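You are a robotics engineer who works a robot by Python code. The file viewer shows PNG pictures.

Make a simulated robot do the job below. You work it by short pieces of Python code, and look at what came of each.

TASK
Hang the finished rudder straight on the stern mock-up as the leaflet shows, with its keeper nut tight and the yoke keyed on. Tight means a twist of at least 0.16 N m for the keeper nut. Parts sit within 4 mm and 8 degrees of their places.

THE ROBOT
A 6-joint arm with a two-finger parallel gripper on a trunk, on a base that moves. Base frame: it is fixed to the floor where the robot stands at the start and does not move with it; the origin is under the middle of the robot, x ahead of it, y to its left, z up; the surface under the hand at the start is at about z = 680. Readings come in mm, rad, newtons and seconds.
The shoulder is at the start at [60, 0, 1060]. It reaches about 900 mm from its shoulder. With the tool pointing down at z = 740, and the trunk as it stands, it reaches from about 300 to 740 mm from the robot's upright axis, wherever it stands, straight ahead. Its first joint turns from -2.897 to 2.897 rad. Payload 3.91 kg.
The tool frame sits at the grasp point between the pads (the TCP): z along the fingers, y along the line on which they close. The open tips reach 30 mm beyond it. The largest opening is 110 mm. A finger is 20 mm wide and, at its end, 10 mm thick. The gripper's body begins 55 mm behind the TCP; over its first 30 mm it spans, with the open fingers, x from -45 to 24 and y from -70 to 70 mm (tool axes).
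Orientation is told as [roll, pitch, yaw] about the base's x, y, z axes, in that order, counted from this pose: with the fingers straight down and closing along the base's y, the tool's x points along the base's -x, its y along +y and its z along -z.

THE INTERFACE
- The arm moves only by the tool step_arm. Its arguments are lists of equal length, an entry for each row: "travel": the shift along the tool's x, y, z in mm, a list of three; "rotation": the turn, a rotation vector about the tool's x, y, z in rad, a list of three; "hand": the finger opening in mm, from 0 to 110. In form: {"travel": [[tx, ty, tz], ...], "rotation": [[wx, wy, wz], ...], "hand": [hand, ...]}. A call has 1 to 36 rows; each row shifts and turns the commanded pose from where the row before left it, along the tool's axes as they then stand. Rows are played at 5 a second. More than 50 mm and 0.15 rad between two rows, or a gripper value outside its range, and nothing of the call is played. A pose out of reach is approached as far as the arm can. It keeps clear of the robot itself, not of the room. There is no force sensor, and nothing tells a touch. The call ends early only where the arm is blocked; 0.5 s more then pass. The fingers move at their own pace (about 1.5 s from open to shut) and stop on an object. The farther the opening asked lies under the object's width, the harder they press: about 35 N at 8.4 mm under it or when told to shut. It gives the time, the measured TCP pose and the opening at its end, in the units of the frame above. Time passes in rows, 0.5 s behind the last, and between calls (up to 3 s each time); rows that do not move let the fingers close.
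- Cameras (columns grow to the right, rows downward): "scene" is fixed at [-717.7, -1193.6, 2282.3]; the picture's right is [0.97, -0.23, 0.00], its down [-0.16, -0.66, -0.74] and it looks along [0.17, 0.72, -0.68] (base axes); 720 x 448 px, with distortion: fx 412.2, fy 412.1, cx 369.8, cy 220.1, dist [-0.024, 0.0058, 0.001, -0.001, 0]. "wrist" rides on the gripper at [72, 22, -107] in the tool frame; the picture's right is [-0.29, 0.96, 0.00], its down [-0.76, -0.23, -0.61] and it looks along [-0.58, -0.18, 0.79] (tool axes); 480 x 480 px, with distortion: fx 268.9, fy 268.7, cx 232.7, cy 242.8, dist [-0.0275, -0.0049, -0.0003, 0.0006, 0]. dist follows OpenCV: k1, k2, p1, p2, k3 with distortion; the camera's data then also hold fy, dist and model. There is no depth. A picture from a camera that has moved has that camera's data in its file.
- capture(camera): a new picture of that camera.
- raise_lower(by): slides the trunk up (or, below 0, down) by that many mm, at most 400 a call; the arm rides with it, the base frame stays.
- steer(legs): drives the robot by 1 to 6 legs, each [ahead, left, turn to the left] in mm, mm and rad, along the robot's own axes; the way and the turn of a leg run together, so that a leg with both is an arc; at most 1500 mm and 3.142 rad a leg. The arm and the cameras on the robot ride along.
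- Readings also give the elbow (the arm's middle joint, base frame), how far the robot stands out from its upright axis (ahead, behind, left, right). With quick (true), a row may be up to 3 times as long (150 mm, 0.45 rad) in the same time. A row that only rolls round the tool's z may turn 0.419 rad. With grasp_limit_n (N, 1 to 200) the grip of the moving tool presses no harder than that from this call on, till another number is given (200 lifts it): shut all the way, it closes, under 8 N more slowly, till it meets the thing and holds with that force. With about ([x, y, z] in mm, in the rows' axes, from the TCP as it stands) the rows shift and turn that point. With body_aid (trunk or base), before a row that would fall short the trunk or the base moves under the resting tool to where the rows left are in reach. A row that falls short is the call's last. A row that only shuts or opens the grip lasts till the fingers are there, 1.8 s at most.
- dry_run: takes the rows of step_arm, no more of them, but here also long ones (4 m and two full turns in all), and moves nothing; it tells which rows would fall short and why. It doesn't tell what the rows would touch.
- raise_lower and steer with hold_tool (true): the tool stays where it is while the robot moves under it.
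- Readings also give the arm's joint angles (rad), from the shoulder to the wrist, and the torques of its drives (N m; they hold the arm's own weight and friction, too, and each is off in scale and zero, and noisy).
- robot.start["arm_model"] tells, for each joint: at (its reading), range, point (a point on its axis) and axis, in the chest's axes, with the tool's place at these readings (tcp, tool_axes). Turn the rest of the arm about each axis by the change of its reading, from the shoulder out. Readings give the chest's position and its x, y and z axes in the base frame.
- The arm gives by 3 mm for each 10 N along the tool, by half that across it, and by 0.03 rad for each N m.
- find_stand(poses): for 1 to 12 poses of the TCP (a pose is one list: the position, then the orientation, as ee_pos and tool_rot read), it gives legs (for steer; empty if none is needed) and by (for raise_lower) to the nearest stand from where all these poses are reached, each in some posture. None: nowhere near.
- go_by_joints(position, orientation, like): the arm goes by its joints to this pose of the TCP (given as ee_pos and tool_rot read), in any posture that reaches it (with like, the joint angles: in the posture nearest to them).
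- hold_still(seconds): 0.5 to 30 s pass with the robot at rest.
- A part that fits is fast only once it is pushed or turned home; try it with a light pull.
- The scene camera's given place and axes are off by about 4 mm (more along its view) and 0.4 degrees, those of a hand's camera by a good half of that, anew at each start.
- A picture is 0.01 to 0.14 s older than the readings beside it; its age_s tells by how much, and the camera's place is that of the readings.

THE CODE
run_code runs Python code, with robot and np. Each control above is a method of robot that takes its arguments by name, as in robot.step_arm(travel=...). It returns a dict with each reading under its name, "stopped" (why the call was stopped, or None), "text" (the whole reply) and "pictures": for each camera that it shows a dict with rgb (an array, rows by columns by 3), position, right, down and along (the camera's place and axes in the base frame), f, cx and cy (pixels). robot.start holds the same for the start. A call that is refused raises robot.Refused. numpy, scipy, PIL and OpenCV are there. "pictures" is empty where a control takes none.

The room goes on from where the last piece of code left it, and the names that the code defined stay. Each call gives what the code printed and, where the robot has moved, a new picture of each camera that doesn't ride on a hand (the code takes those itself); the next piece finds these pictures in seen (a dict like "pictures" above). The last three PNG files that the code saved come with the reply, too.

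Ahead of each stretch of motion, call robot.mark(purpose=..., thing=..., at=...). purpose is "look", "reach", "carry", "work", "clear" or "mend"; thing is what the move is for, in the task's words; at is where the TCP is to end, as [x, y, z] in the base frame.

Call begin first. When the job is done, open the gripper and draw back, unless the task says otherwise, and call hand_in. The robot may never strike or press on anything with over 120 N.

Request:
begin()

```text
The code runs in /workdir/runs/start0.
t: 0.0
ee_pos: [410.0, -97.3, 1167.3]
tool_rot: [0.0, -0.001, 0.001]
grip_width: 109.9
joint angles: [0.272, 0.161, 0.0, 1.471, 0.0, 1.51, -0.272]
joint torques: [-0.07, -8.96, 0.48, -6.54, -0.1, 0.06, 0.06]
elbow: [90.4, -6.7, 1423.2]
trunk travel left (down, up): [-500.0, 90.0]
robot x, y, heading: [3.6, -2.2, 0.0]
stands out: [457.0, 296.0, 296.0, 296.0]
chest position: [0.0, 0.3, 1060.6]
chest axes: [[1.0, 0.0, -0.0003], [0.0, 1.0, -0.0003], [0.0003, 0.0003, 1.0]]
at 0 s; pictures: scene
```

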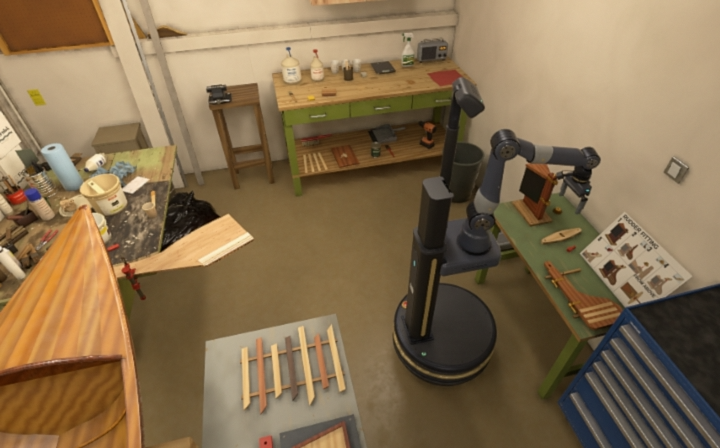

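```python
from PIL import Image
import cv2
print(robot.start.keys())
print(robot.start['arm_model'])
print({k:(v if k!='rgb' else v.shape) for k,v in robot.start['pictures']['scene'].items()})
sc=robot.start['pictures']['scene']
Image.fromarray(sc['rgb'][130:360,470:720]).resize((1250,1150),Image.LANCZOS).save('scene_zoom.png')
r=robot.capture(camera='wrist')
print(r['text'])
w=r['pictures']['wrist']
print({k:(v if k!='rgb' else v.shape) for k,v in w.items()})
Image.fromarray(w['rgb']).resize((1200,1200),Image.LANCZOS).save('w0.png')
```

```text
dict_keys(['stopped', 'text', 't', 'ee_pos', 'tool_rot', 'grip_width', 'joint angles', 'joint torques', 'elbow', 'trunk travel left (down, up)', 'robot x, y, heading', 'stands out', 'chest position', 'chest axes', 'pictures', 'arm_model'])
{'at': [0.27245, 0.16127, 0.0, 1.47114, -0.00017, 1.50919, -0.27227], 'range': [[-2.86234, 2.86234], [-1.46608, 2.05949], [0.0, 0.0], [0.03491, 2.6529], [-2.86234, 2.86234], [-2.00713, 2.00713], [-3.00197, 3.00197]], 'point': [[59.7, -0.2, -165.5], [59.7, -0.3, 0.2], [76.5, -5.0, 108.0], [87.3, -8.2, 364.3], [188.9, -36.5, 327.7], [408.6, -97.9, 313.7], [408.6, -97.8, 243.7]], 'axis': [[0.0003, 0.0003, -1.0], [0.269, 0.9631, 0.0004], [0.0, 0.0, 0.0], [0.269, 0.9631, 0.0004], [0.9613, -0.2685, -0.0613], [0.269, 0.9631, 0.0003], [0.0003, 0.0002, -1.0]], 'slides': [False, False, False, False, False, False, False], 'tcp': [408.6, -97.8, 108.7], 'tool_axes': [[-1.0, 0.0, -0.0003], [0.0, 1.0, 0.0002], [0.0003, 0.0002, -1.0]]}
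{'position': array([ -717.7, -1193.6,  2282.3]), 'right': array([ 0.973 , -0.2307,  0.    ]), 'down': array([-0.1559, -0.6576, -0.737 ]), 'along': array([ 0.17  ,  0.7171, -0.6759]), 'f': 412.2, 'cx': 369.8, 'cy': 220.1, 'fy': 412.1, 'dist': array([-0.024 ,  0.0058,  0.001 , -0.001 ,  0.    ]), 'model': 'radial', 'age_s': 0.115, 'rgb': (448, 720, 3)}
taken
{'position': array([ 338.1,  -74.5, 1274.7]), 'right': array([ 2.892e-01,  9.573e-01, -1.000e-04]), 'down': array([ 0.7604, -0.2296,  0.6076]), 'along': array([ 0.5815, -0.1759, -0.7943]), 'f': 268.9, 'cx': 232.7, 'cy': 242.8, 'fy': 268.7, 'dist': array([-0.0275, -0.0049, -0.0003,  0.0006,  0.    ]), 'model': 'radial', 'age_s': 0.115, 'rgb': (480, 480, 3)}
at 0 s; pictures: scene_zoom.png, w0.png
```

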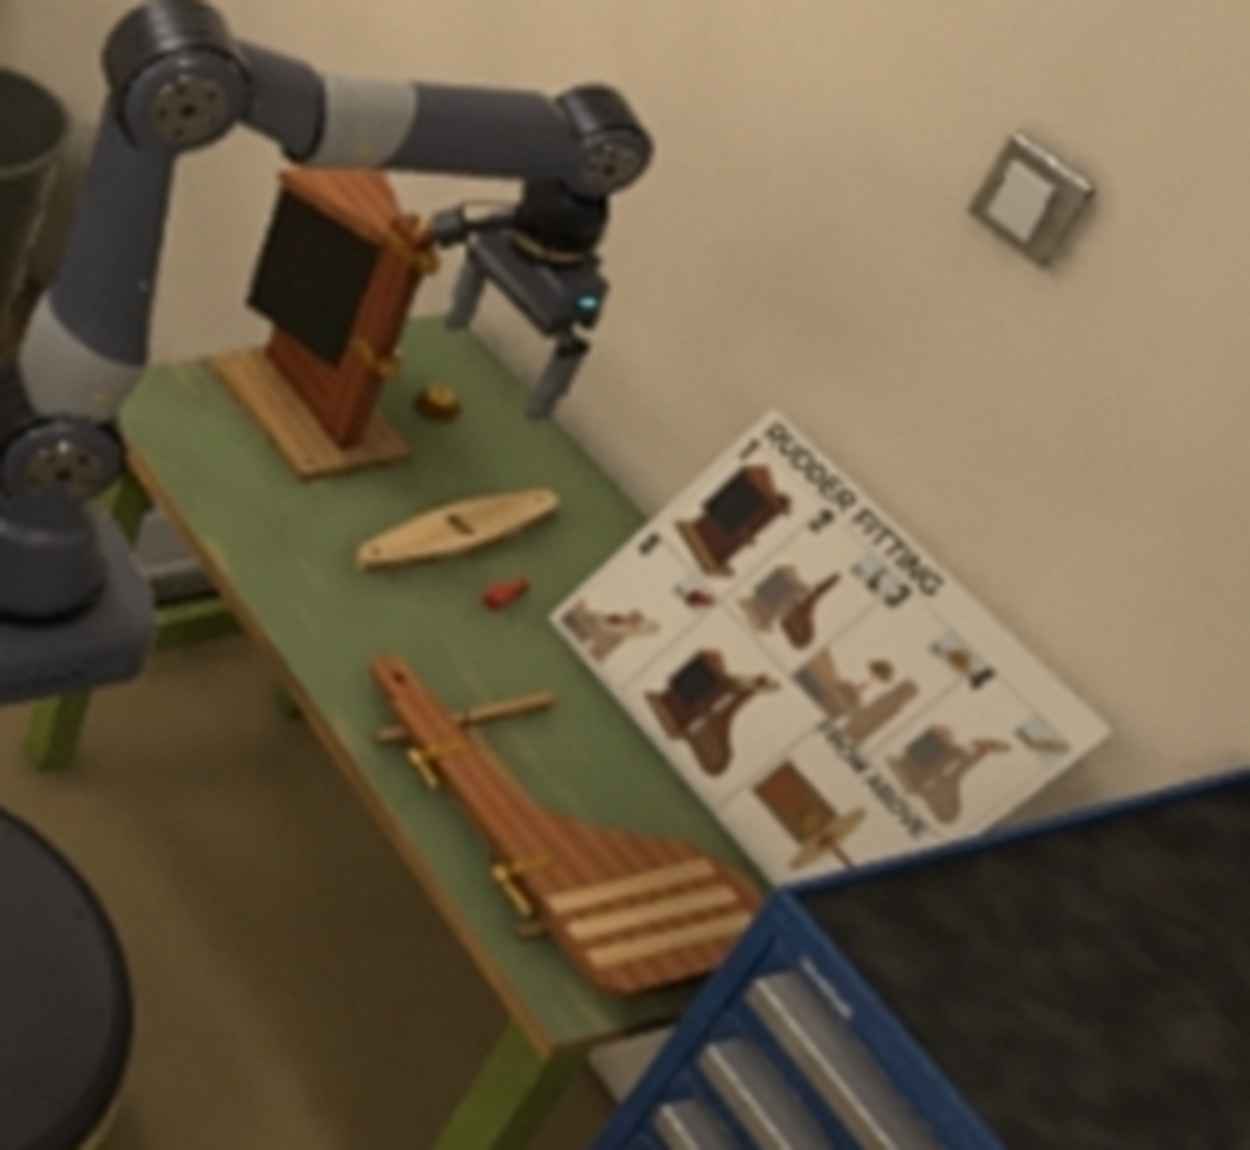

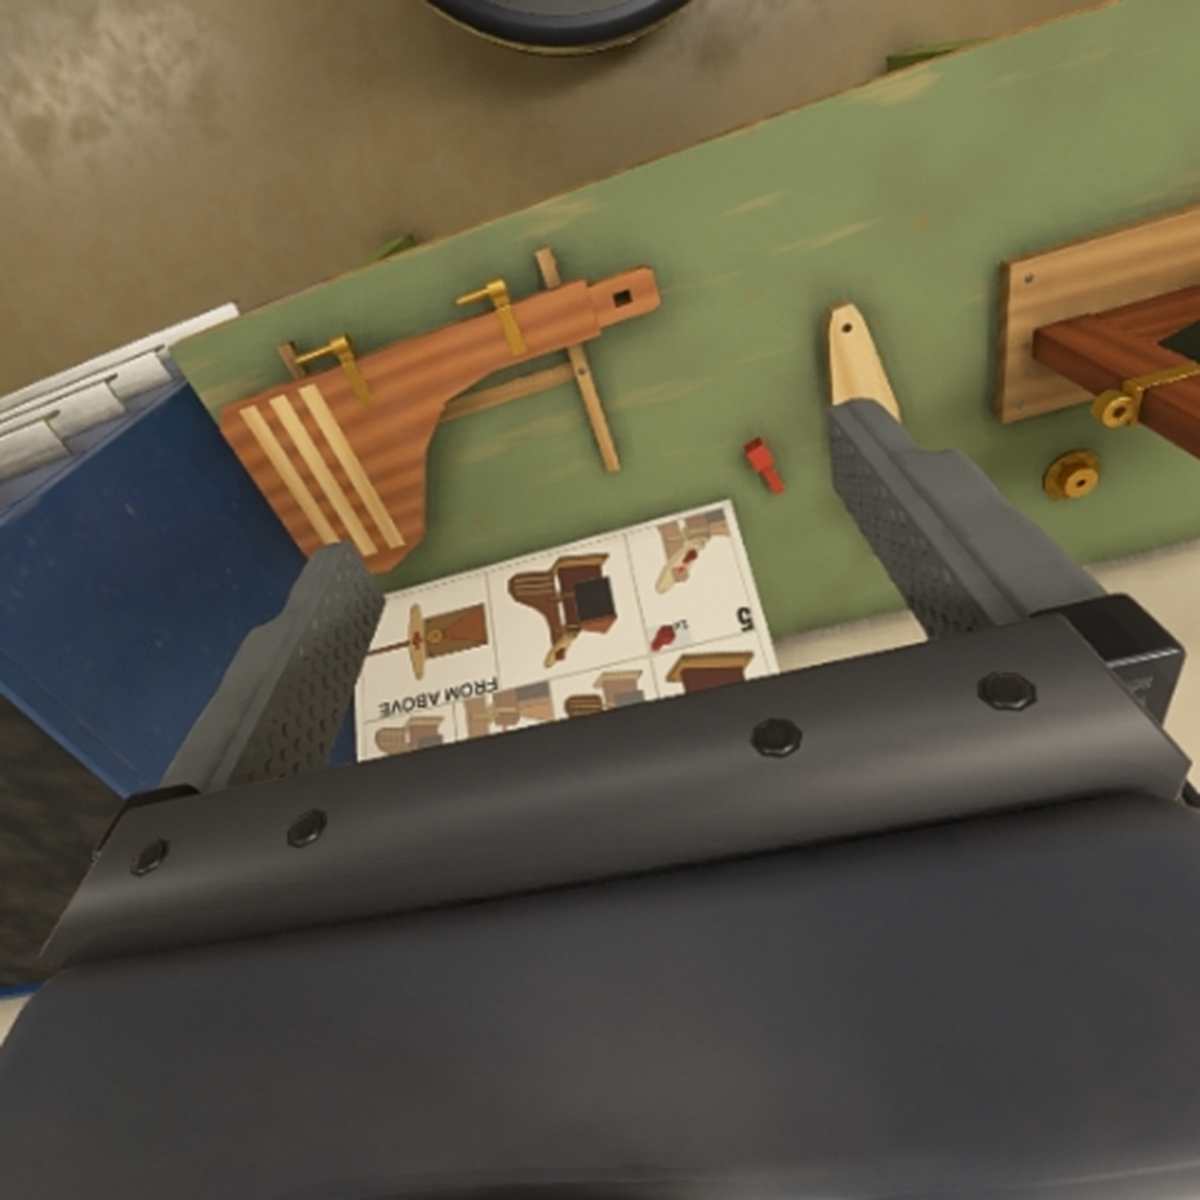

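```python
from scipy.spatial.transform import Rotation as Rot
from scipy.optimize import least_squares
np.set_printoptions(precision=2,suppress=True,linewidth=160)
def Kof(c): return np.array([[c['f'],0,c['cx']],[0,c['fy'],c['cy']],[0,0,1.]])
def Rof(c):
    M=np.array([c['right'],c['down'],c['along']]); u,s,vt=np.linalg.svd(M); return u@vt
def proj(c,P):
    P=np.atleast_2d(np.array(P,float)); Q=(P-c['position'])@Rof(c).T
    x=Q[:,0]/Q[:,2]; y=Q[:,1]/Q[:,2]; k1,k2,p1,p2,k3=c['dist']; r2=x*x+y*y
    g=1+k1*r2+k2*r2**2+k3*r2**3
    xd=x*g+2*p1*x*y+p2*(r2+2*x*x); yd=y*g+p1*(r2+2*y*y)+2*p2*x*y
    return np.c_[c['f']*xd+c['cx'],c['fy']*yd+c['cy']]
def ray(c,uv):
    p=cv2.undistortPoints(np.array(uv,float).reshape(-1,1,2),Kof(c),np.array(c['dist'],float)).reshape(2)
    d=Rof(c).T@np.array([p[0],p[1],1]); return d/np.linalg.norm(d)
def onz(c,uv,z):
    d=ray(c,uv); return c['position']+d*(z-c['position'][2])/d[2]
def onplane(c,uv,p0,n):
    d=ray(c,uv); n=np.array(n,float); return c['position']+d*((np.array(p0)-c['position'])@n)/(d@n)
def tri(obs):
    A=np.zeros((3,3));b=np.zeros(3)
    for c,uv in obs:
        d=ray(c,uv);M=np.eye(3)-np.outer(d,d);A+=M;b+=M@c['position']
    P=np.linalg.solve(A,b)
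    return P,[np.round(proj(c,P)[0]-uv,1) for c,uv in obs]
def cap(cam,n=4):
    ims=[];
    for i in range(n):
        c=robot.capture(camera=cam)['pictures'][cam]; ims.append(c['rgb'].astype(np.float32))
    c=dict(c); c['rgb']=np.clip(np.mean(ims,0)+.5,0,255).astype(np.uint8); return c
from PIL import ImageDraw
def crop(c,x0,y0,x1,y1,name,s=None,grid=10,pts=None,gam=1.0):
    if s is None: s=max(1,int(1200/max(x1-x0,y1-y0)))
    a=c['rgb'][y0:y1,x0:x1]
    if gam!=1: a=(255*(a/255.)**gam).astype(np.uint8)
    im=Image.fromarray(a).resize(((x1-x0)*s,(y1-y0)*s),Image.BICUBIC)
    d=ImageDraw.Draw(im)
    if grid:
        for x in range((x0+grid-1)//grid*grid,x1,grid):
            X=(x-x0+.5)*s; d.line([X,0,X,8],fill=(255,255,0)); d.text((X+2,8),str(x),fill=(255,255,0))
        for y in range((y0+grid-1)//grid*grid,y1,grid):
            Y=(y-y0+.5)*s; d.line([0,Y,8,Y],fill=(255,255,0)); d.text((10,Y-5),str(y),fill=(255,255,0))
    if pts is not None:
        for p in pts:
            X=(p[0]-x0+.5)*s;Y=(p[1]-y0+.5)*s; d.ellipse([X-2,Y-2,X+2,Y+2],fill=(0,255,255))
    im.save(name); print(name,'origin',x0,y0,'scale',s)
S0=cap('scene',12); W0=cap('wrist',8)
def z0(X,Y): return (470+X/5-.5,130+Y/5-.5)
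def w0(X,Y): return (X/2.5-.5,Y/2.5-.5)
for n,a,b in [('leaf BL',(550,617),(730,500)),('yoke hole',(377,551),(846,328)),('rudder hole',(399,680),(623,298)),('nut',(438,398),(1080,482)),('rest end',(551,698),(613,469)),('base corner',(305,472),(1003,262)),('key',(490,600),(757,448)),('lower gud',(388,363),(1117,412))]:
    print(n,tri([(S0,z0(*a)),(W0,w0(*b))]))
src=np.float32([z0(773,411),z0(1111,732),z0(550,617)])
crop(S0,575,205,700,315,'a.png',grid=0)
crop(W0,130,190,320,310,'b.png',grid=0)
Image.open('b.png').rotate(180).save('b.png')
crop(S0,505,155,590,245,'c.png')
```

```text
leaf BL (array([668.6 , -32.76, 721.59]), [array([-1.3,  0.2]), array([-0.5,  2.8])])
yoke hole (array([527.51,  73.76, 749.26]), [array([-0.4, -0.1]), array([-0.5,  0.9])])
rudder hole (array([463.37, -81.93, 734.37]), [array([-0.5, -0.1]), array([-0.4,  1.3])])
nut (array([684.4 , 234.47, 794.87]), [array([-0.4, -0. ]), array([-0.6,  0.9])])
rest end (array([ 607.31, -128.49,  719.03]), [array([-1.2,  0.1]), array([-0.4,  2.4])])
base corner (array([502.43, 179.75, 769.23]), [array([0.5, 0.3]), array([ 1.6, -1.5])])
key (array([617.54,  -2.2 , 729.56]), [array([-0.9,  0. ]), array([-0.5,  1.9])])
lower gud (array([549.16, 170.8 , 921.36]), [array([0.7, 0.3]), array([ 2.3, -2.1])])
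a.png origin 575 205 scale 9
b.png origin 130 190 scale 6
c.png origin 505 155 scale 13
at 0 s; pictures: a.png, b.png, c.png
```

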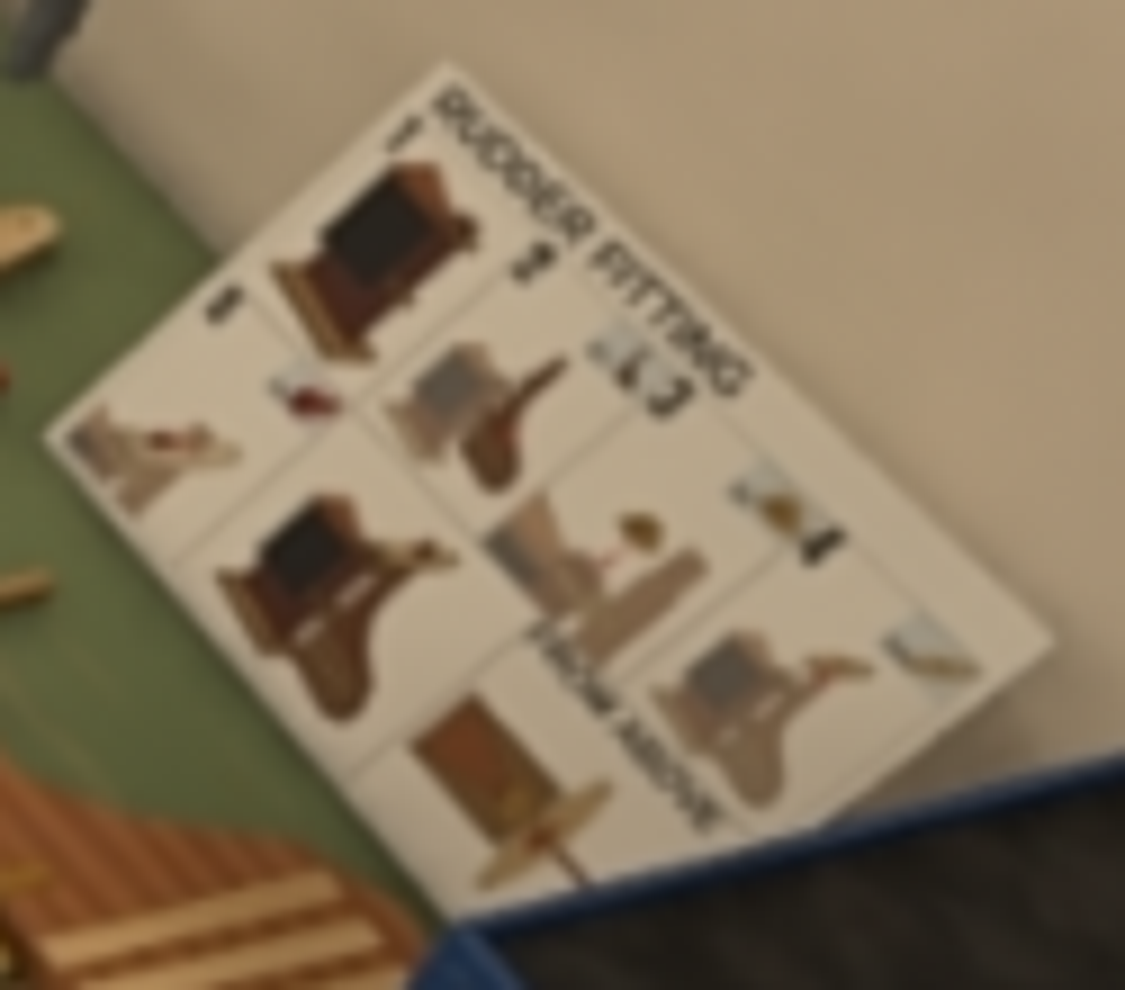

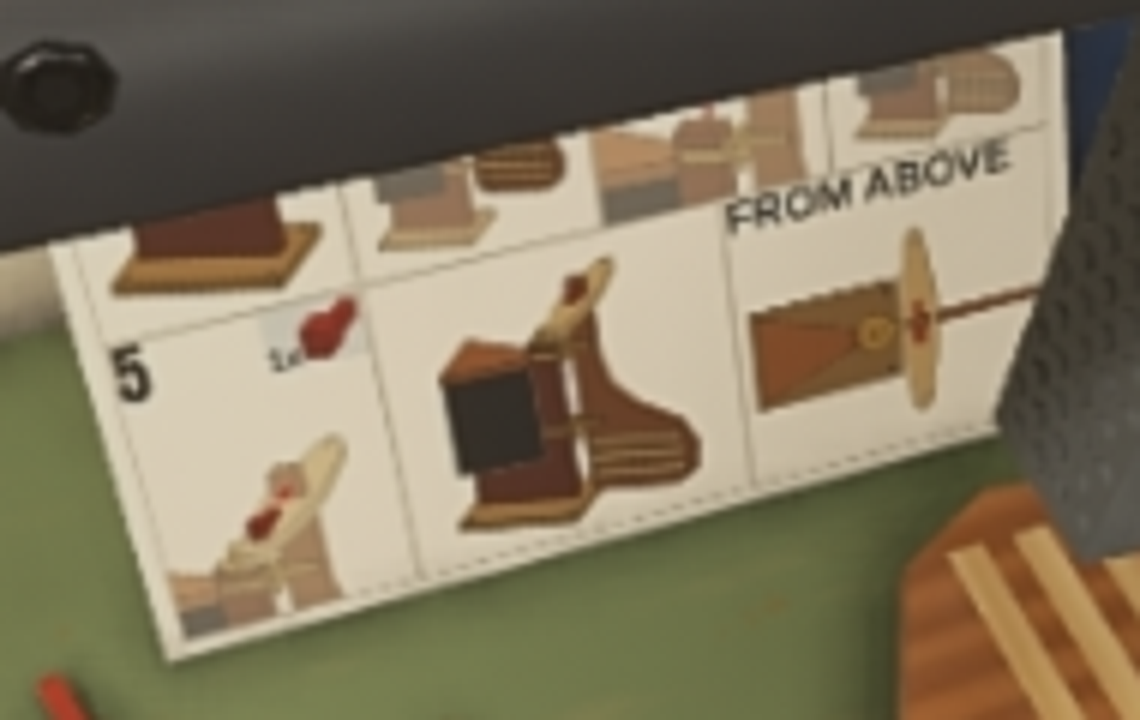

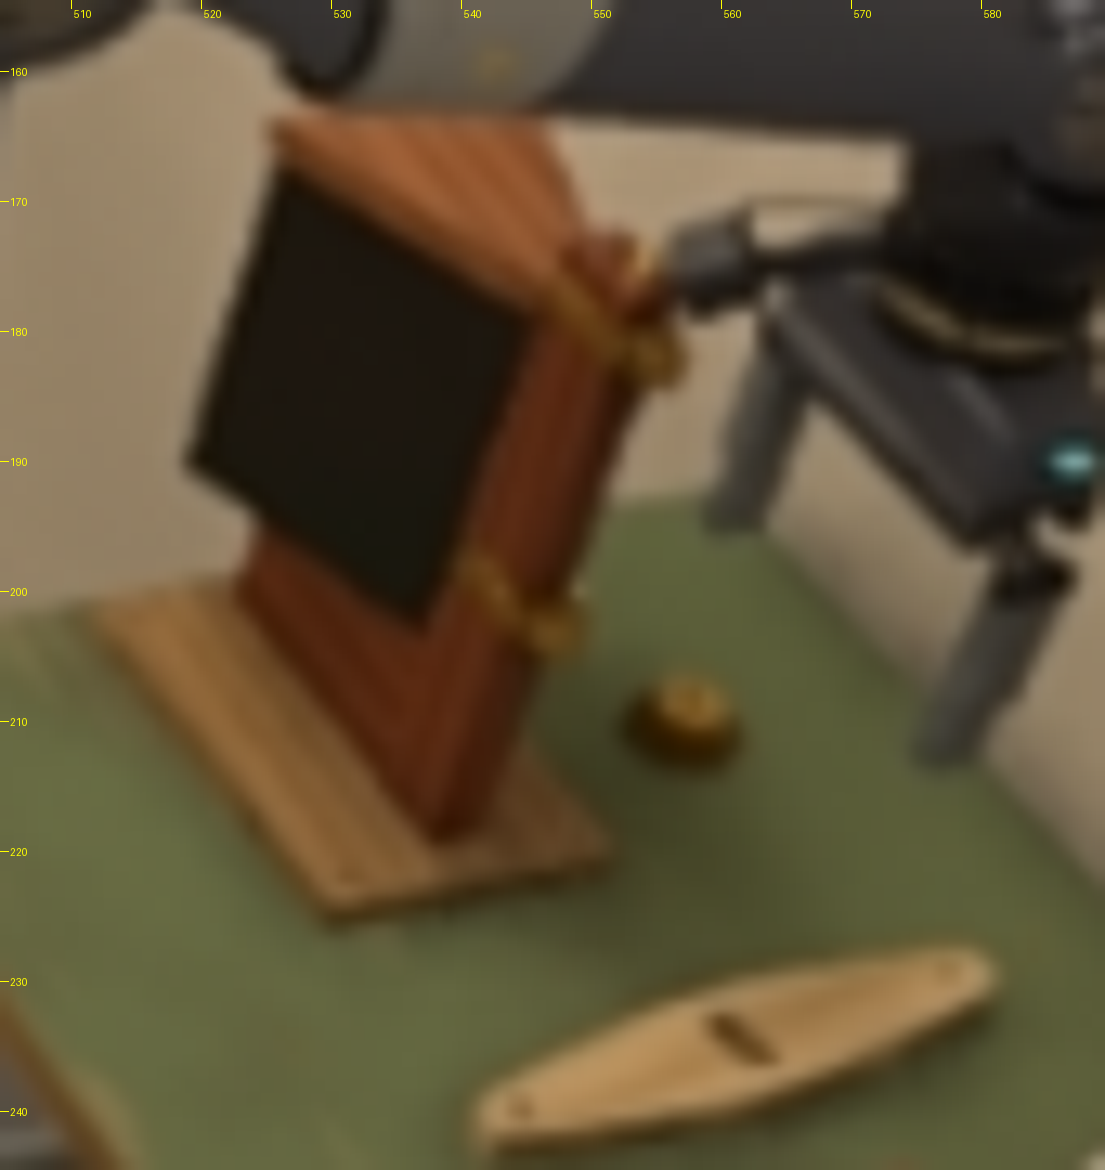

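```python
def ortho(c,o,ex,ey,w,h,s,name=None,grid=50,lab=None,gam=1.0):
    # image col along ex, row along ey, origin o (3D); s px per mm
    o=np.array(o,float);ex=np.array(ex,float);ey=np.array(ey,float)
    U,V=np.meshgrid(np.arange(int(w*s))/s,np.arange(int(h*s))/s)
    P=o+U[...,None]*ex+V[...,None]*ey
    uv=proj(c,P.reshape(-1,3)).reshape(U.shape+(2,)).astype(np.float32)
    a=cv2.remap(c['rgb'],uv[...,0],uv[...,1],cv2.INTER_CUBIC)
    if gam!=1: a=(255*(a/255.)**gam).astype(np.uint8)
    im=Image.fromarray(a); d=ImageDraw.Draw(im)
    if grid:
        ia=np.argmax(abs(ex)); ib=np.argmax(abs(ey))
        for u in np.arange(0,w,grid):
            d.line([u*s,0,u*s,10],fill=(255,255,0)); d.text((u*s+2,10),'%d'%round((o+u*ex)[ia]),fill=(255,255,0))
            for v in np.arange(0,h,grid): d.ellipse([u*s-1,v*s-1,u*s+1,v*s+1],fill=(0,255,255))
        for v in np.arange(0,h,grid):
            d.line([0,v*s,10,v*s],fill=(255,255,0)); d.text((12,v*s),'%d'%round((o+v*ey)[ib]),fill=(255,255,0))
    if name: im.save(name)
    return im
ortho(W0,[850,500,680],[0,-1,0],[-1,0,0],1050,500,1.3,'a.png')
ortho(S0,[850,500,680],[0,-1,0],[-1,0,0],1050,500,1.3,'b.png')
crop(W0,60,85,280,245,'c.png',s=6)
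```

```text
c.png origin 60 85 scale 6
at 0 s; pictures: a.png, b.png, c.png
```

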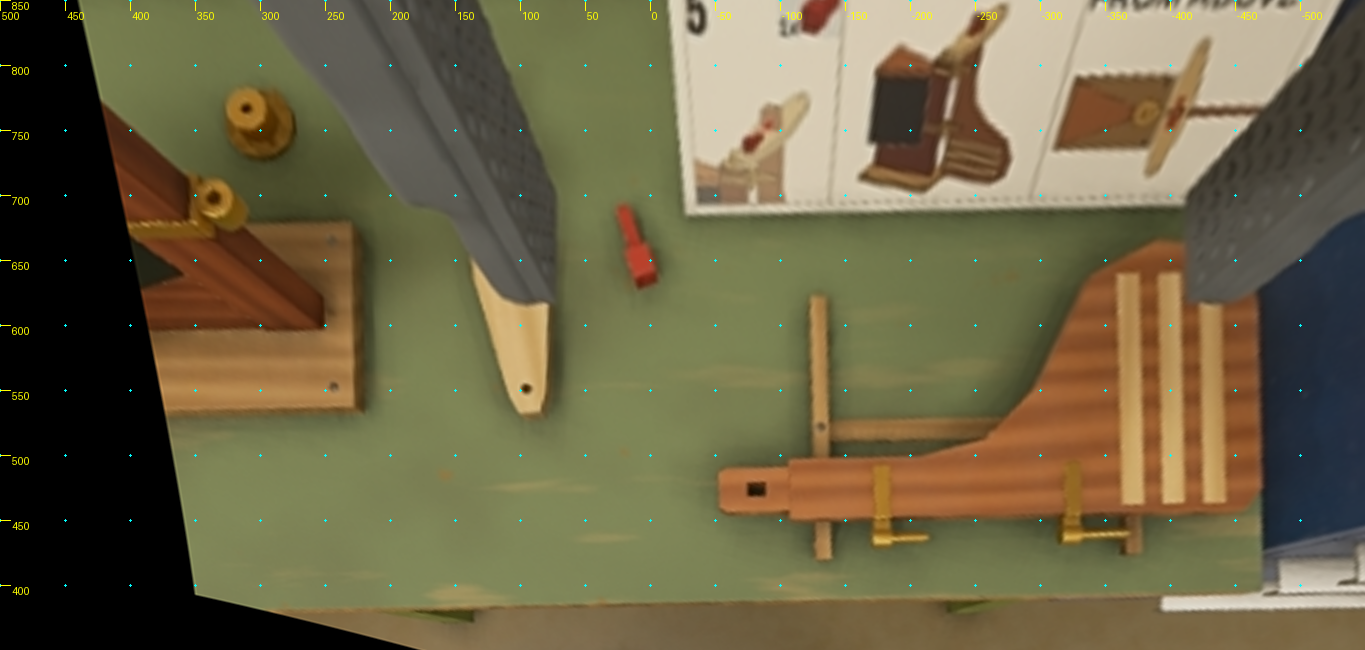

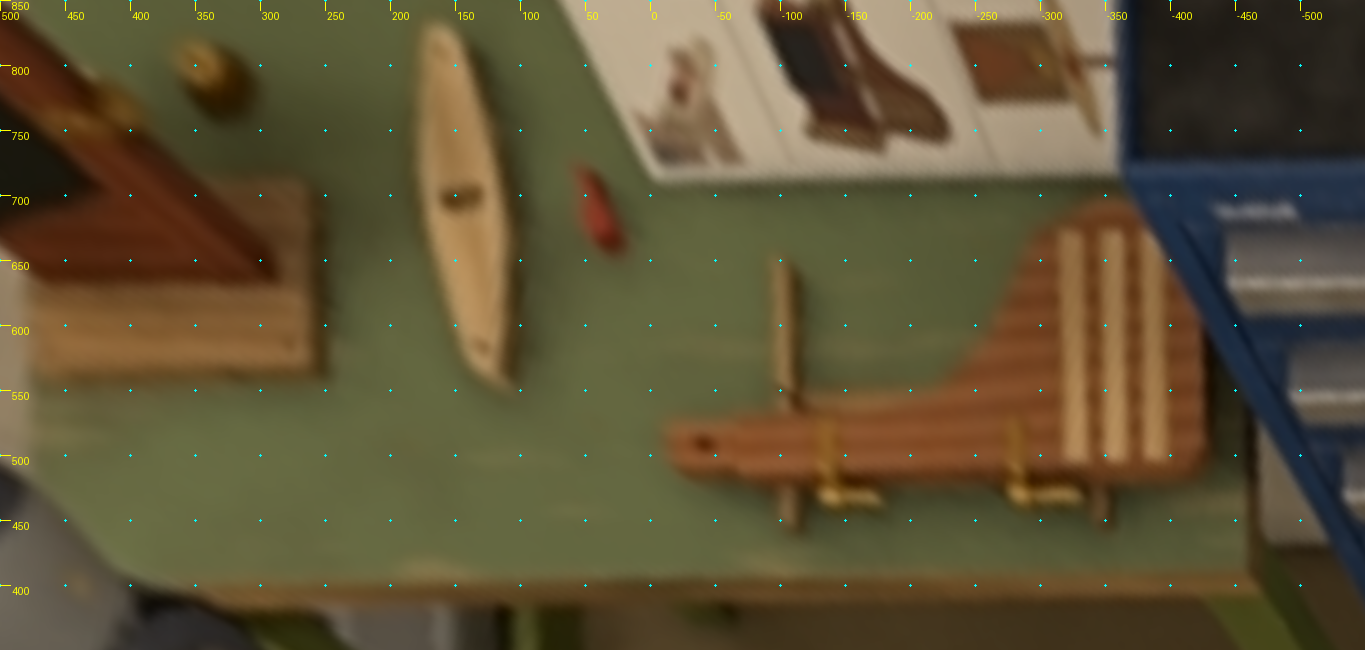

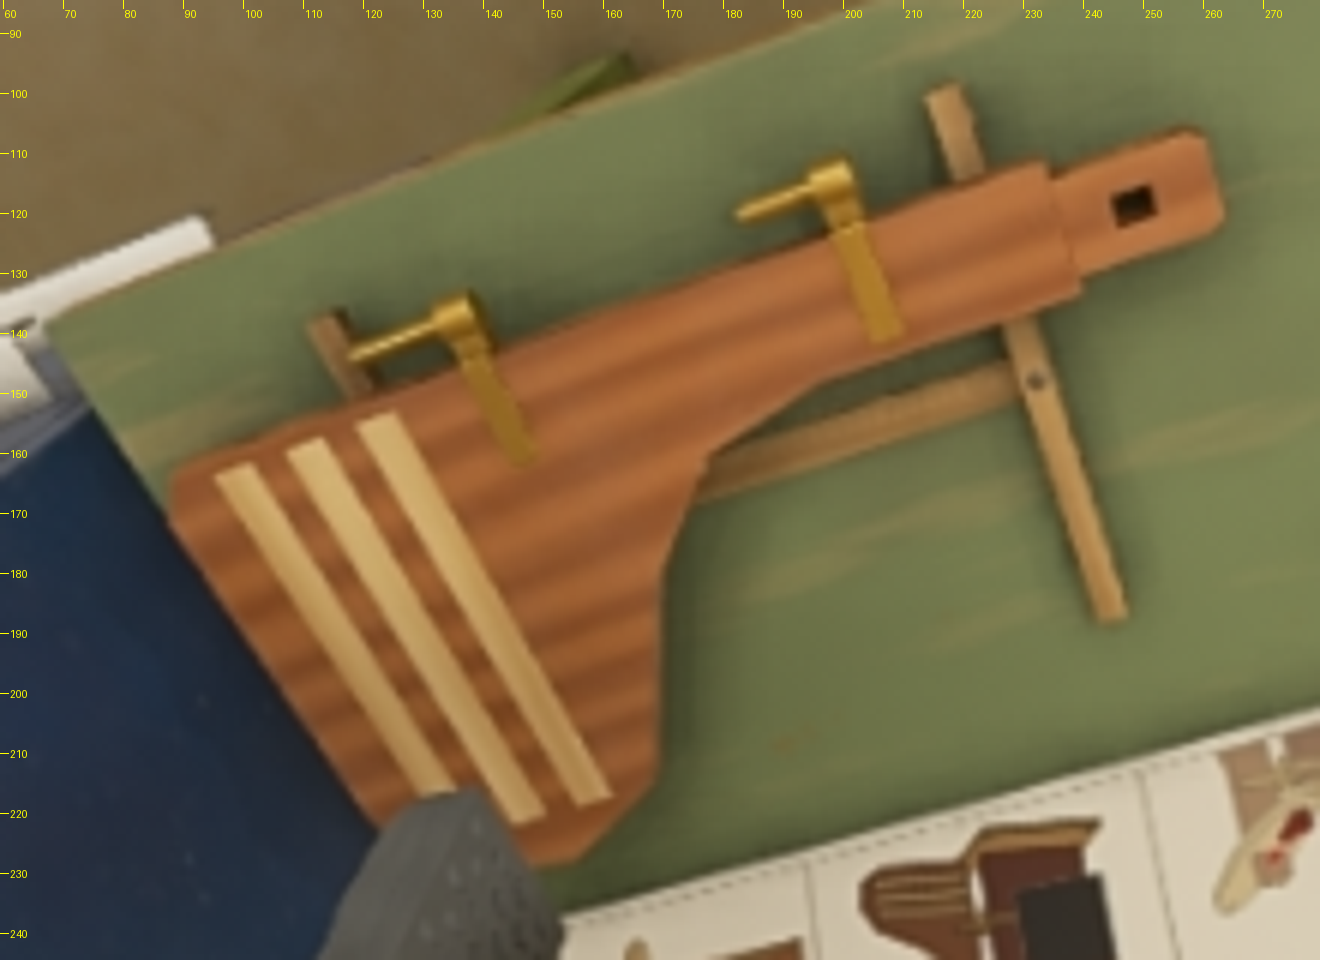

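```python
from scipy.spatial.transform import Slerp
from scipy.ndimage import gaussian_filter1d
R0=np.diag([-1.,1,-1])
def RPY(r,p,y,deg=True): return Rot.from_euler('xyz',[r,p,y],degrees=deg).as_matrix()@R0
def toRPY(R): return Rot.from_matrix(R@R0.T).as_euler('xyz')
def rv(v): return Rot.from_rotvec(np.array(v,float)).as_matrix()
def Rz(d): return rv([0,0,np.radians(d)])
def Ry(d): return rv([0,np.radians(d),0])
def Rx(d): return rv([np.radians(d),0,0])
class St: pass
st=St(); st.p=np.array(robot.start['ee_pos'],float); st.R=RPY(*robot.start['tool_rot'],deg=False); st.h=110.; st.r=robot.start
def meas(r=None):
    r=r or st.r; return np.array(r['ee_pos'],float),RPY(*r['tool_rot'],deg=False)
def plan(wps,v=42,w=0.13,blend=25,acc=2.0,start=None):
    # wps: list of (p,R,hand or None[,vmax]); returns absolute poses per row
    p,R,h=start or (st.p,st.R,st.h)
    Ps=[p];Qs=[Rot.from_matrix(R).as_quat()];Hs=[h];Vs=[v]
    for wp in wps:
        p2=np.array(wp[0],float);R2=wp[1] if wp[1] is not None else R;h2=wp[2] if len(wp)>2 and wp[2] is not None else h
        vv=wp[3] if len(wp)>3 else v
        dw=Rot.from_matrix(R.T@R2).as_rotvec()
        n=max(2,int(max(np.linalg.norm(p2-p),np.linalg.norm(dw)*300)*2))
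        for k in range(1,n+1):
            t=k/n;Ps.append(p+(p2-p)*t);q=Rot.from_matrix(R@rv(dw*t)).as_quat()
            if q@Qs[-1]<0:q=-q
            Qs.append(q);Hs.append(h+(h2-h)*t);Vs.append(vv)
        p,R,h=p2,R2,h2
    Ps=np.array(Ps);Qs=np.array(Qs);Hs=np.array(Hs);Vs=np.array(Vs,float)
    if len(wps)>1 and blend>0:
        def sm(A):
            m=min(len(A)-1,int(blend*4)+1)
            B=np.concatenate([2*A[0]-A[m:0:-1],A,2*A[-1]-A[-2:-m-2:-1]])
            return gaussian_filter1d(B,min(blend,m/4),axis=0)[m:-m]
        Ps=sm(Ps);Qs=sm(Qs);Vs=gaussian_filter1d(Vs,max(blend,1),mode='nearest')
    Rs=Rot.from_quat(Qs)
    dp=np.linalg.norm(np.diff(Ps,axis=0),axis=1);da=(Rs[:-1].inv()*Rs[1:]).magnitude()
    s=np.r_[0,np.cumsum(np.maximum(np.maximum(dp/Vs[1:],da/w),1e-6))];L=s[-1]
    a=acc if L>acc else np.sqrt(L*acc)
    N=max(1,int(np.ceil(L+a if L>acc else 2*a)))
    t=np.linspace(0,1,401);fr=min(.5,a/N) if a>0 else 1e-6
    vel=np.minimum(1,np.minimum(t,1-t)/fr);cs=np.r_[0,np.cumsum((vel[1:]+vel[:-1])/2)];cs/=cs[-1]
    sk=np.clip(np.interp(np.arange(1,N+1)/N,t,cs)*L,0,L)
    sl=Slerp(s,Rs)
    return [(np.array([np.interp(x,s,Ps[:,i]) for i in range(3)]),sl(x).as_matrix(),float(np.interp(x,s,Hs))) for x in sk]
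def rows(poses,start=None):
    p,R=(start or (st.p,st.R))[:2];T=[];Wv=[];H=[]
    for p2,R2,h in poses:
        T.append((R.T@(p2-p)).tolist());Wv.append(Rot.from_matrix(R.T@R2).as_rotvec().tolist());H.append(float(np.clip(h,0,110)));p,R=p2,R2
    return dict(travel=T,rotation=Wv,hand=H)
def show(r):
    p,R=meas(r)
    print('t',r['t'],'stopped',r['stopped'],'pos',p,'err',p-st.p,'rot err(deg)',np.degrees(Rot.from_matrix(R@st.R.T).as_rotvec()),'grip',r['grip_width'])
    print('  q',r['joint angles'],'tq',r['joint torques'],'chest',r['chest position'])
def play(poses,quiet=False,**kw):
    for i in range(0,len(poses),36):
        ch=poses[i:i+36]
        r=robot.step_arm(**rows(ch),**kw);st.r=r
        st.p,st.R,st.h=ch[-1]
        if r['stopped']:
            print('STOPPED',r['text']);show(r);st.p,st.R=meas(r);return r
    if not quiet: show(r)
    return r
def go(wps,v=42,w=0.13,blend=25,acc=2.0,quiet=False,**kw): return play(plan(wps,v,w,blend,acc),quiet,**kw)
def grip(h,n=1,**kw): return play([(st.p,st.R,h)]*n,**kw)
def dry(poses):
    k=int(np.ceil(len(poses)/36));ps=poses[::-1][::k][::-1]
    print(robot.dry_run(**rows(ps))['text'])
# hand camera in tool frame
Rct=st.R.T@Rof(W0).T; tct=st.R.T@(W0['position']-st.p)
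print(Rct.T,tct)
def camat(p,R):
    c=dict(W0);M=R@Rct;c['position']=p+R@tct;c['right'],c['down'],c['along']=M.T;return c
AM=robot.start['arm_model']
def fk(q,chest,yaw=0):
    M=np.eye(3);t=np.zeros(3);pts=[]
    for i in range(7):
        a=np.array(AM['axis'][i]);o=np.array(AM['point'][i]);pts.append(M@o+t)
        if i==2: continue
        Q=rv(a/np.linalg.norm(a)*(q[i]-AM['at'][i]));t=t+M@(o-Q@o);M=M@Q
    C=rv([0,0,yaw]);p=M@np.array(AM['tcp'])+t
    return C@p+chest,C@M@np.array(AM['tool_axes']).T,np.array(pts)@C.T+chest
lo=np.array([r[0] for r in AM['range']]);hi=np.array([r[1] for r in AM['range']]);lo[2]=-1e-3;hi[2]=1e-3
def ik(p,R,q0,chest,yaw=0):
    def f(q):
        a,B,_=fk(q,chest,yaw);return np.r_[a-p,200*Rot.from_matrix(B@R.T).as_rotvec()]
    s=least_squares(f,np.clip(q0,lo+1e-4,hi-1e-4),bounds=(lo,hi),max_nfev=60);return s.x,np.linalg.norm(s.fun)
print(fk(robot.start['joint angles'],np.array(robot.start['chest position'])))
RL1=Rz(-5)@Ry(-22)@R0; pL1=np.array([480,-90,1130.])-RL1@tct
RL2=Rz(92)@Ry(-26)@R0; pL2=np.array([560,10,1105.])-RL2@tct
print(pL1,pL2)
print(proj(camat(pL1,RL1),[[685,-28,680],[685,-450,680],[840,-28,940],[840,-450,940]]))
print(proj(camat(pL2,RL2),[[604,229,835],[604,229,975],[604,255,1025],[604,229,690],[735,285,700]]))
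dry(plan([(pL1,RL1),(pL2,RL2)]))
```

```text
[[-0.29  0.96  0.  ]
 [-0.76 -0.23 -0.61]
 [-0.58 -0.18  0.79]] [  71.77   22.87 -107.47]
(array([ 408.5 ,  -97.27, 1169.44]), array([[-1., -0., -0.],
       [-0.,  1.,  0.],
       [ 0.,  0., -1.]]), array([[  59.7 ,    0.1 ,  895.1 ],
       [  59.7 ,    0.  , 1060.8 ],
       [  76.47,   -4.68, 1168.6 ],
       [  87.21,   -7.86, 1424.91],
       [ 188.84,  -36.12, 1388.35],
       [ 408.57,  -97.42, 1374.44],
       [ 408.55,  -97.3 , 1304.44]]))
[ 584.4  -122.09 1057.24] [ 578.96  122.35 1039.87]
[[288.13  34.8 ]
 [ 65.14 140.39]
 [348.71 233.13]
 [106.34 298.43]]
[[210.4  131.16]
 [223.16 230.75]
 [235.93 288.03]
 [201.91  64.27]
 [139.92 124.48]]
every row is in reach
at 0 s; pictures: scene
```

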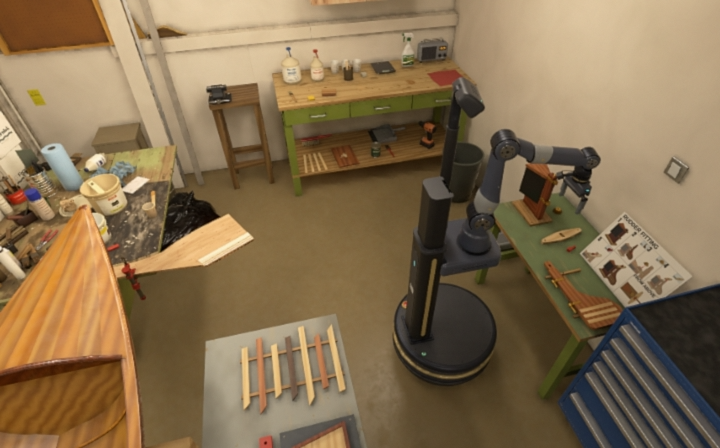

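```python
RL1=Rz(-8)@Ry(-28)@R0; pL1=np.array([470,-90,1130.])-RL1@tct
print(pL1,proj(camat(pL1,RL1),[[685,-28,680],[685,-450,680],[840,-28,940],[840,-450,940]]))
robot.mark(purpose='look',thing='leaflet',at=pL1.tolist())
go([(pL1,RL1)])
W1=cap('wrist',8)
Image.fromarray(W1['rgb']).resize((1200,1200),Image.LANCZOS).rotate(180).save('a.png')
p,R=meas(); print(R.T@(W1['position']-p))
```

```text
[ 579.53 -128.49 1068.8 ] [[290.13  -7.47]
 [ 65.88 120.28]
 [355.57 202.38]
 [120.95 275.48]]
t 2.2 stopped None pos [ 579.2 -129.1 1069.3] err [-0.33 -0.61  0.5 ] rot err(deg) [-0.25  0.02 -0.21] grip 109.9
  q [0.265, 0.463, 0.0, 1.475, 0.08, 0.721, -0.171] tq [-0.17, -14.73, 0.55, -6.1, -0.05, -0.45, 0.03] chest [0.4, 0.2, 1060.6]
[  71.69   20.57 -106.33]
at 2 s; pictures: scene, a.png
```

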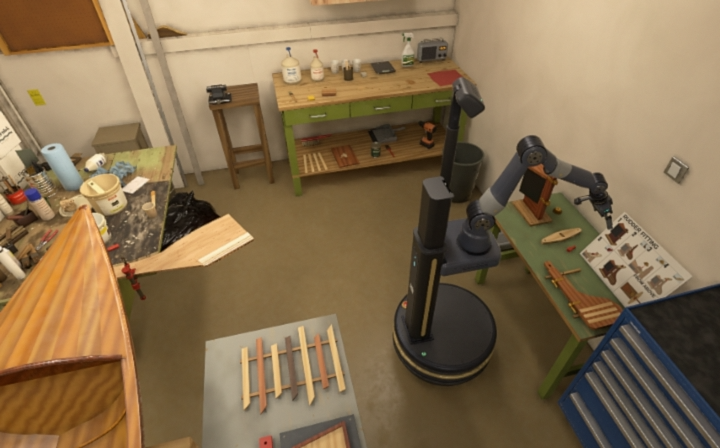

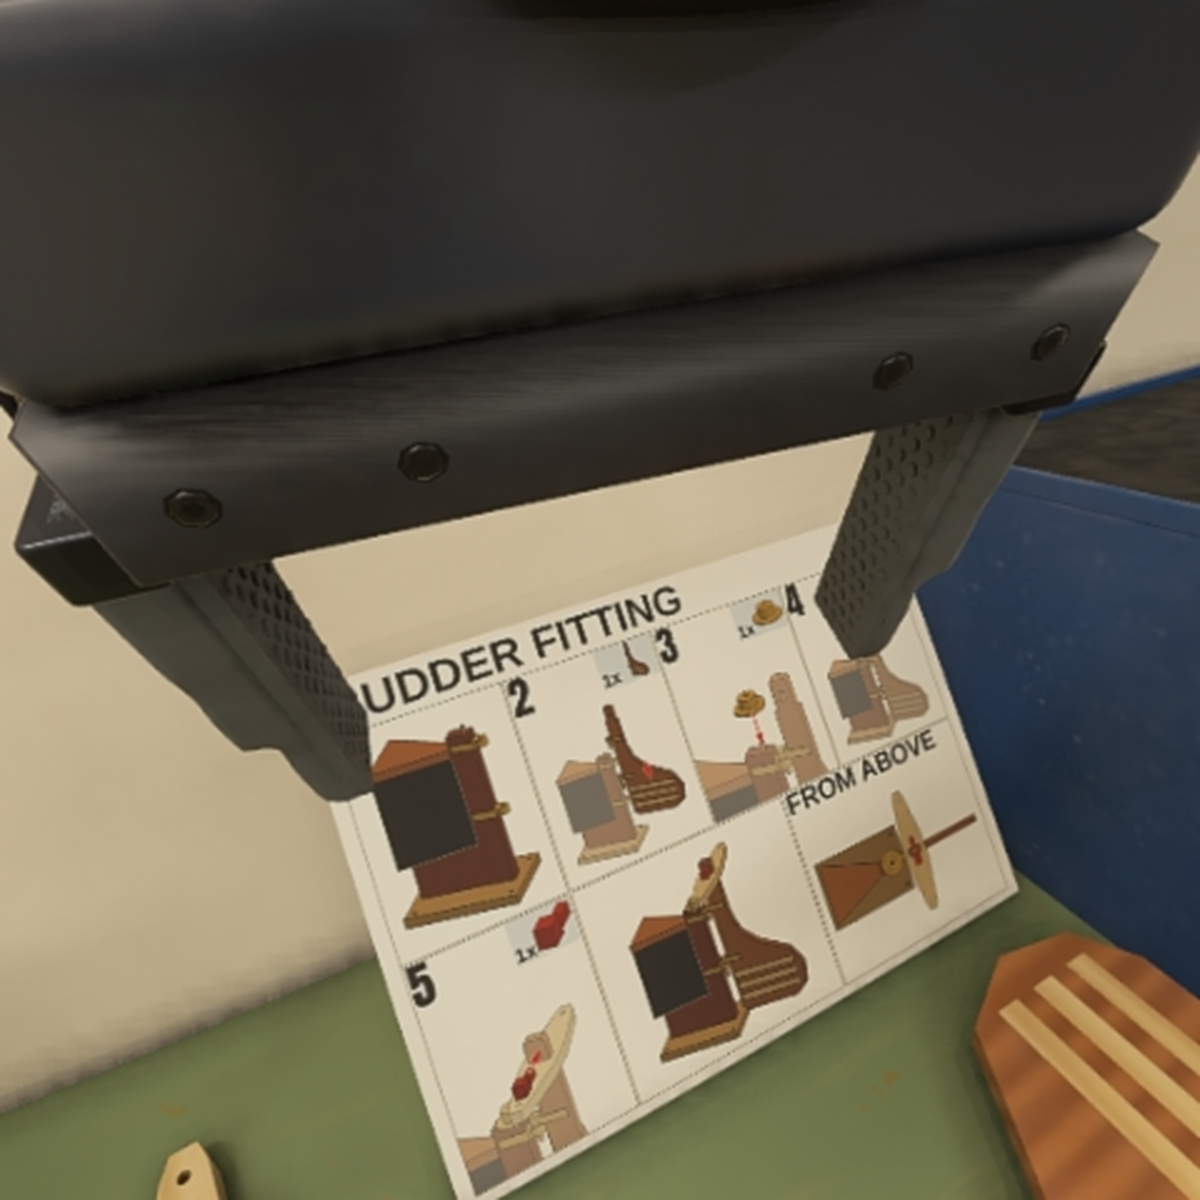

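```python
def leafrect(c,name):
    pass
TL=np.array([[685,-28,680.]])
# homography from the panel corners in undistorted picture
und=cv2.undistort(W1['rgb'],Kof(W1),np.array(W1['dist']))
im=Image.fromarray(W1['rgb']).rotate(180)
im.crop((190,225,400,375)).resize((1470,1050),Image.LANCZOS).save('a.png')
im.crop((160,330,340,480)).resize((1260,1050),Image.LANCZOS).save('b.png')
im.crop((305,285,410,395)).resize((1050,1100),Image.LANCZOS).save('c.png')
for i in range(3):
    r=robot.capture(camera='wrist');print(r['pictures']['wrist']['position'],r['pictures']['wrist']['along'],r.keys())
print(camat(st.p,st.R)['position'],camat(*meas())['position'])
print(Rof(W1)@meas()[1], Rof(W0)@RPY(*robot.start['tool_rot'],deg=False))
```

```text
[ 470.1  -92.3 1129.4] [ 0.85 -0.3  -0.43] dict_keys(['stopped', 'text', 'taken', 'pictures'])
[ 470.1  -92.3 1129.4] [ 0.85 -0.3  -0.43] dict_keys(['stopped', 'text', 'taken', 'pictures'])
[ 470.1  -92.3 1129.4] [ 0.85 -0.3  -0.43] dict_keys(['stopped', 'text', 'taken', 'pictures'])
[ 470.  -90. 1130.] [ 469.83  -89.93 1130.36]
[[-0.29  0.96 -0.  ]
 [-0.76 -0.23 -0.61]
 [-0.58 -0.17  0.8 ]] [[-0.29  0.96  0.  ]
 [-0.76 -0.23 -0.61]
 [-0.58 -0.18  0.79]]
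at 2 s; pictures: a.png, b.png, c.png
```

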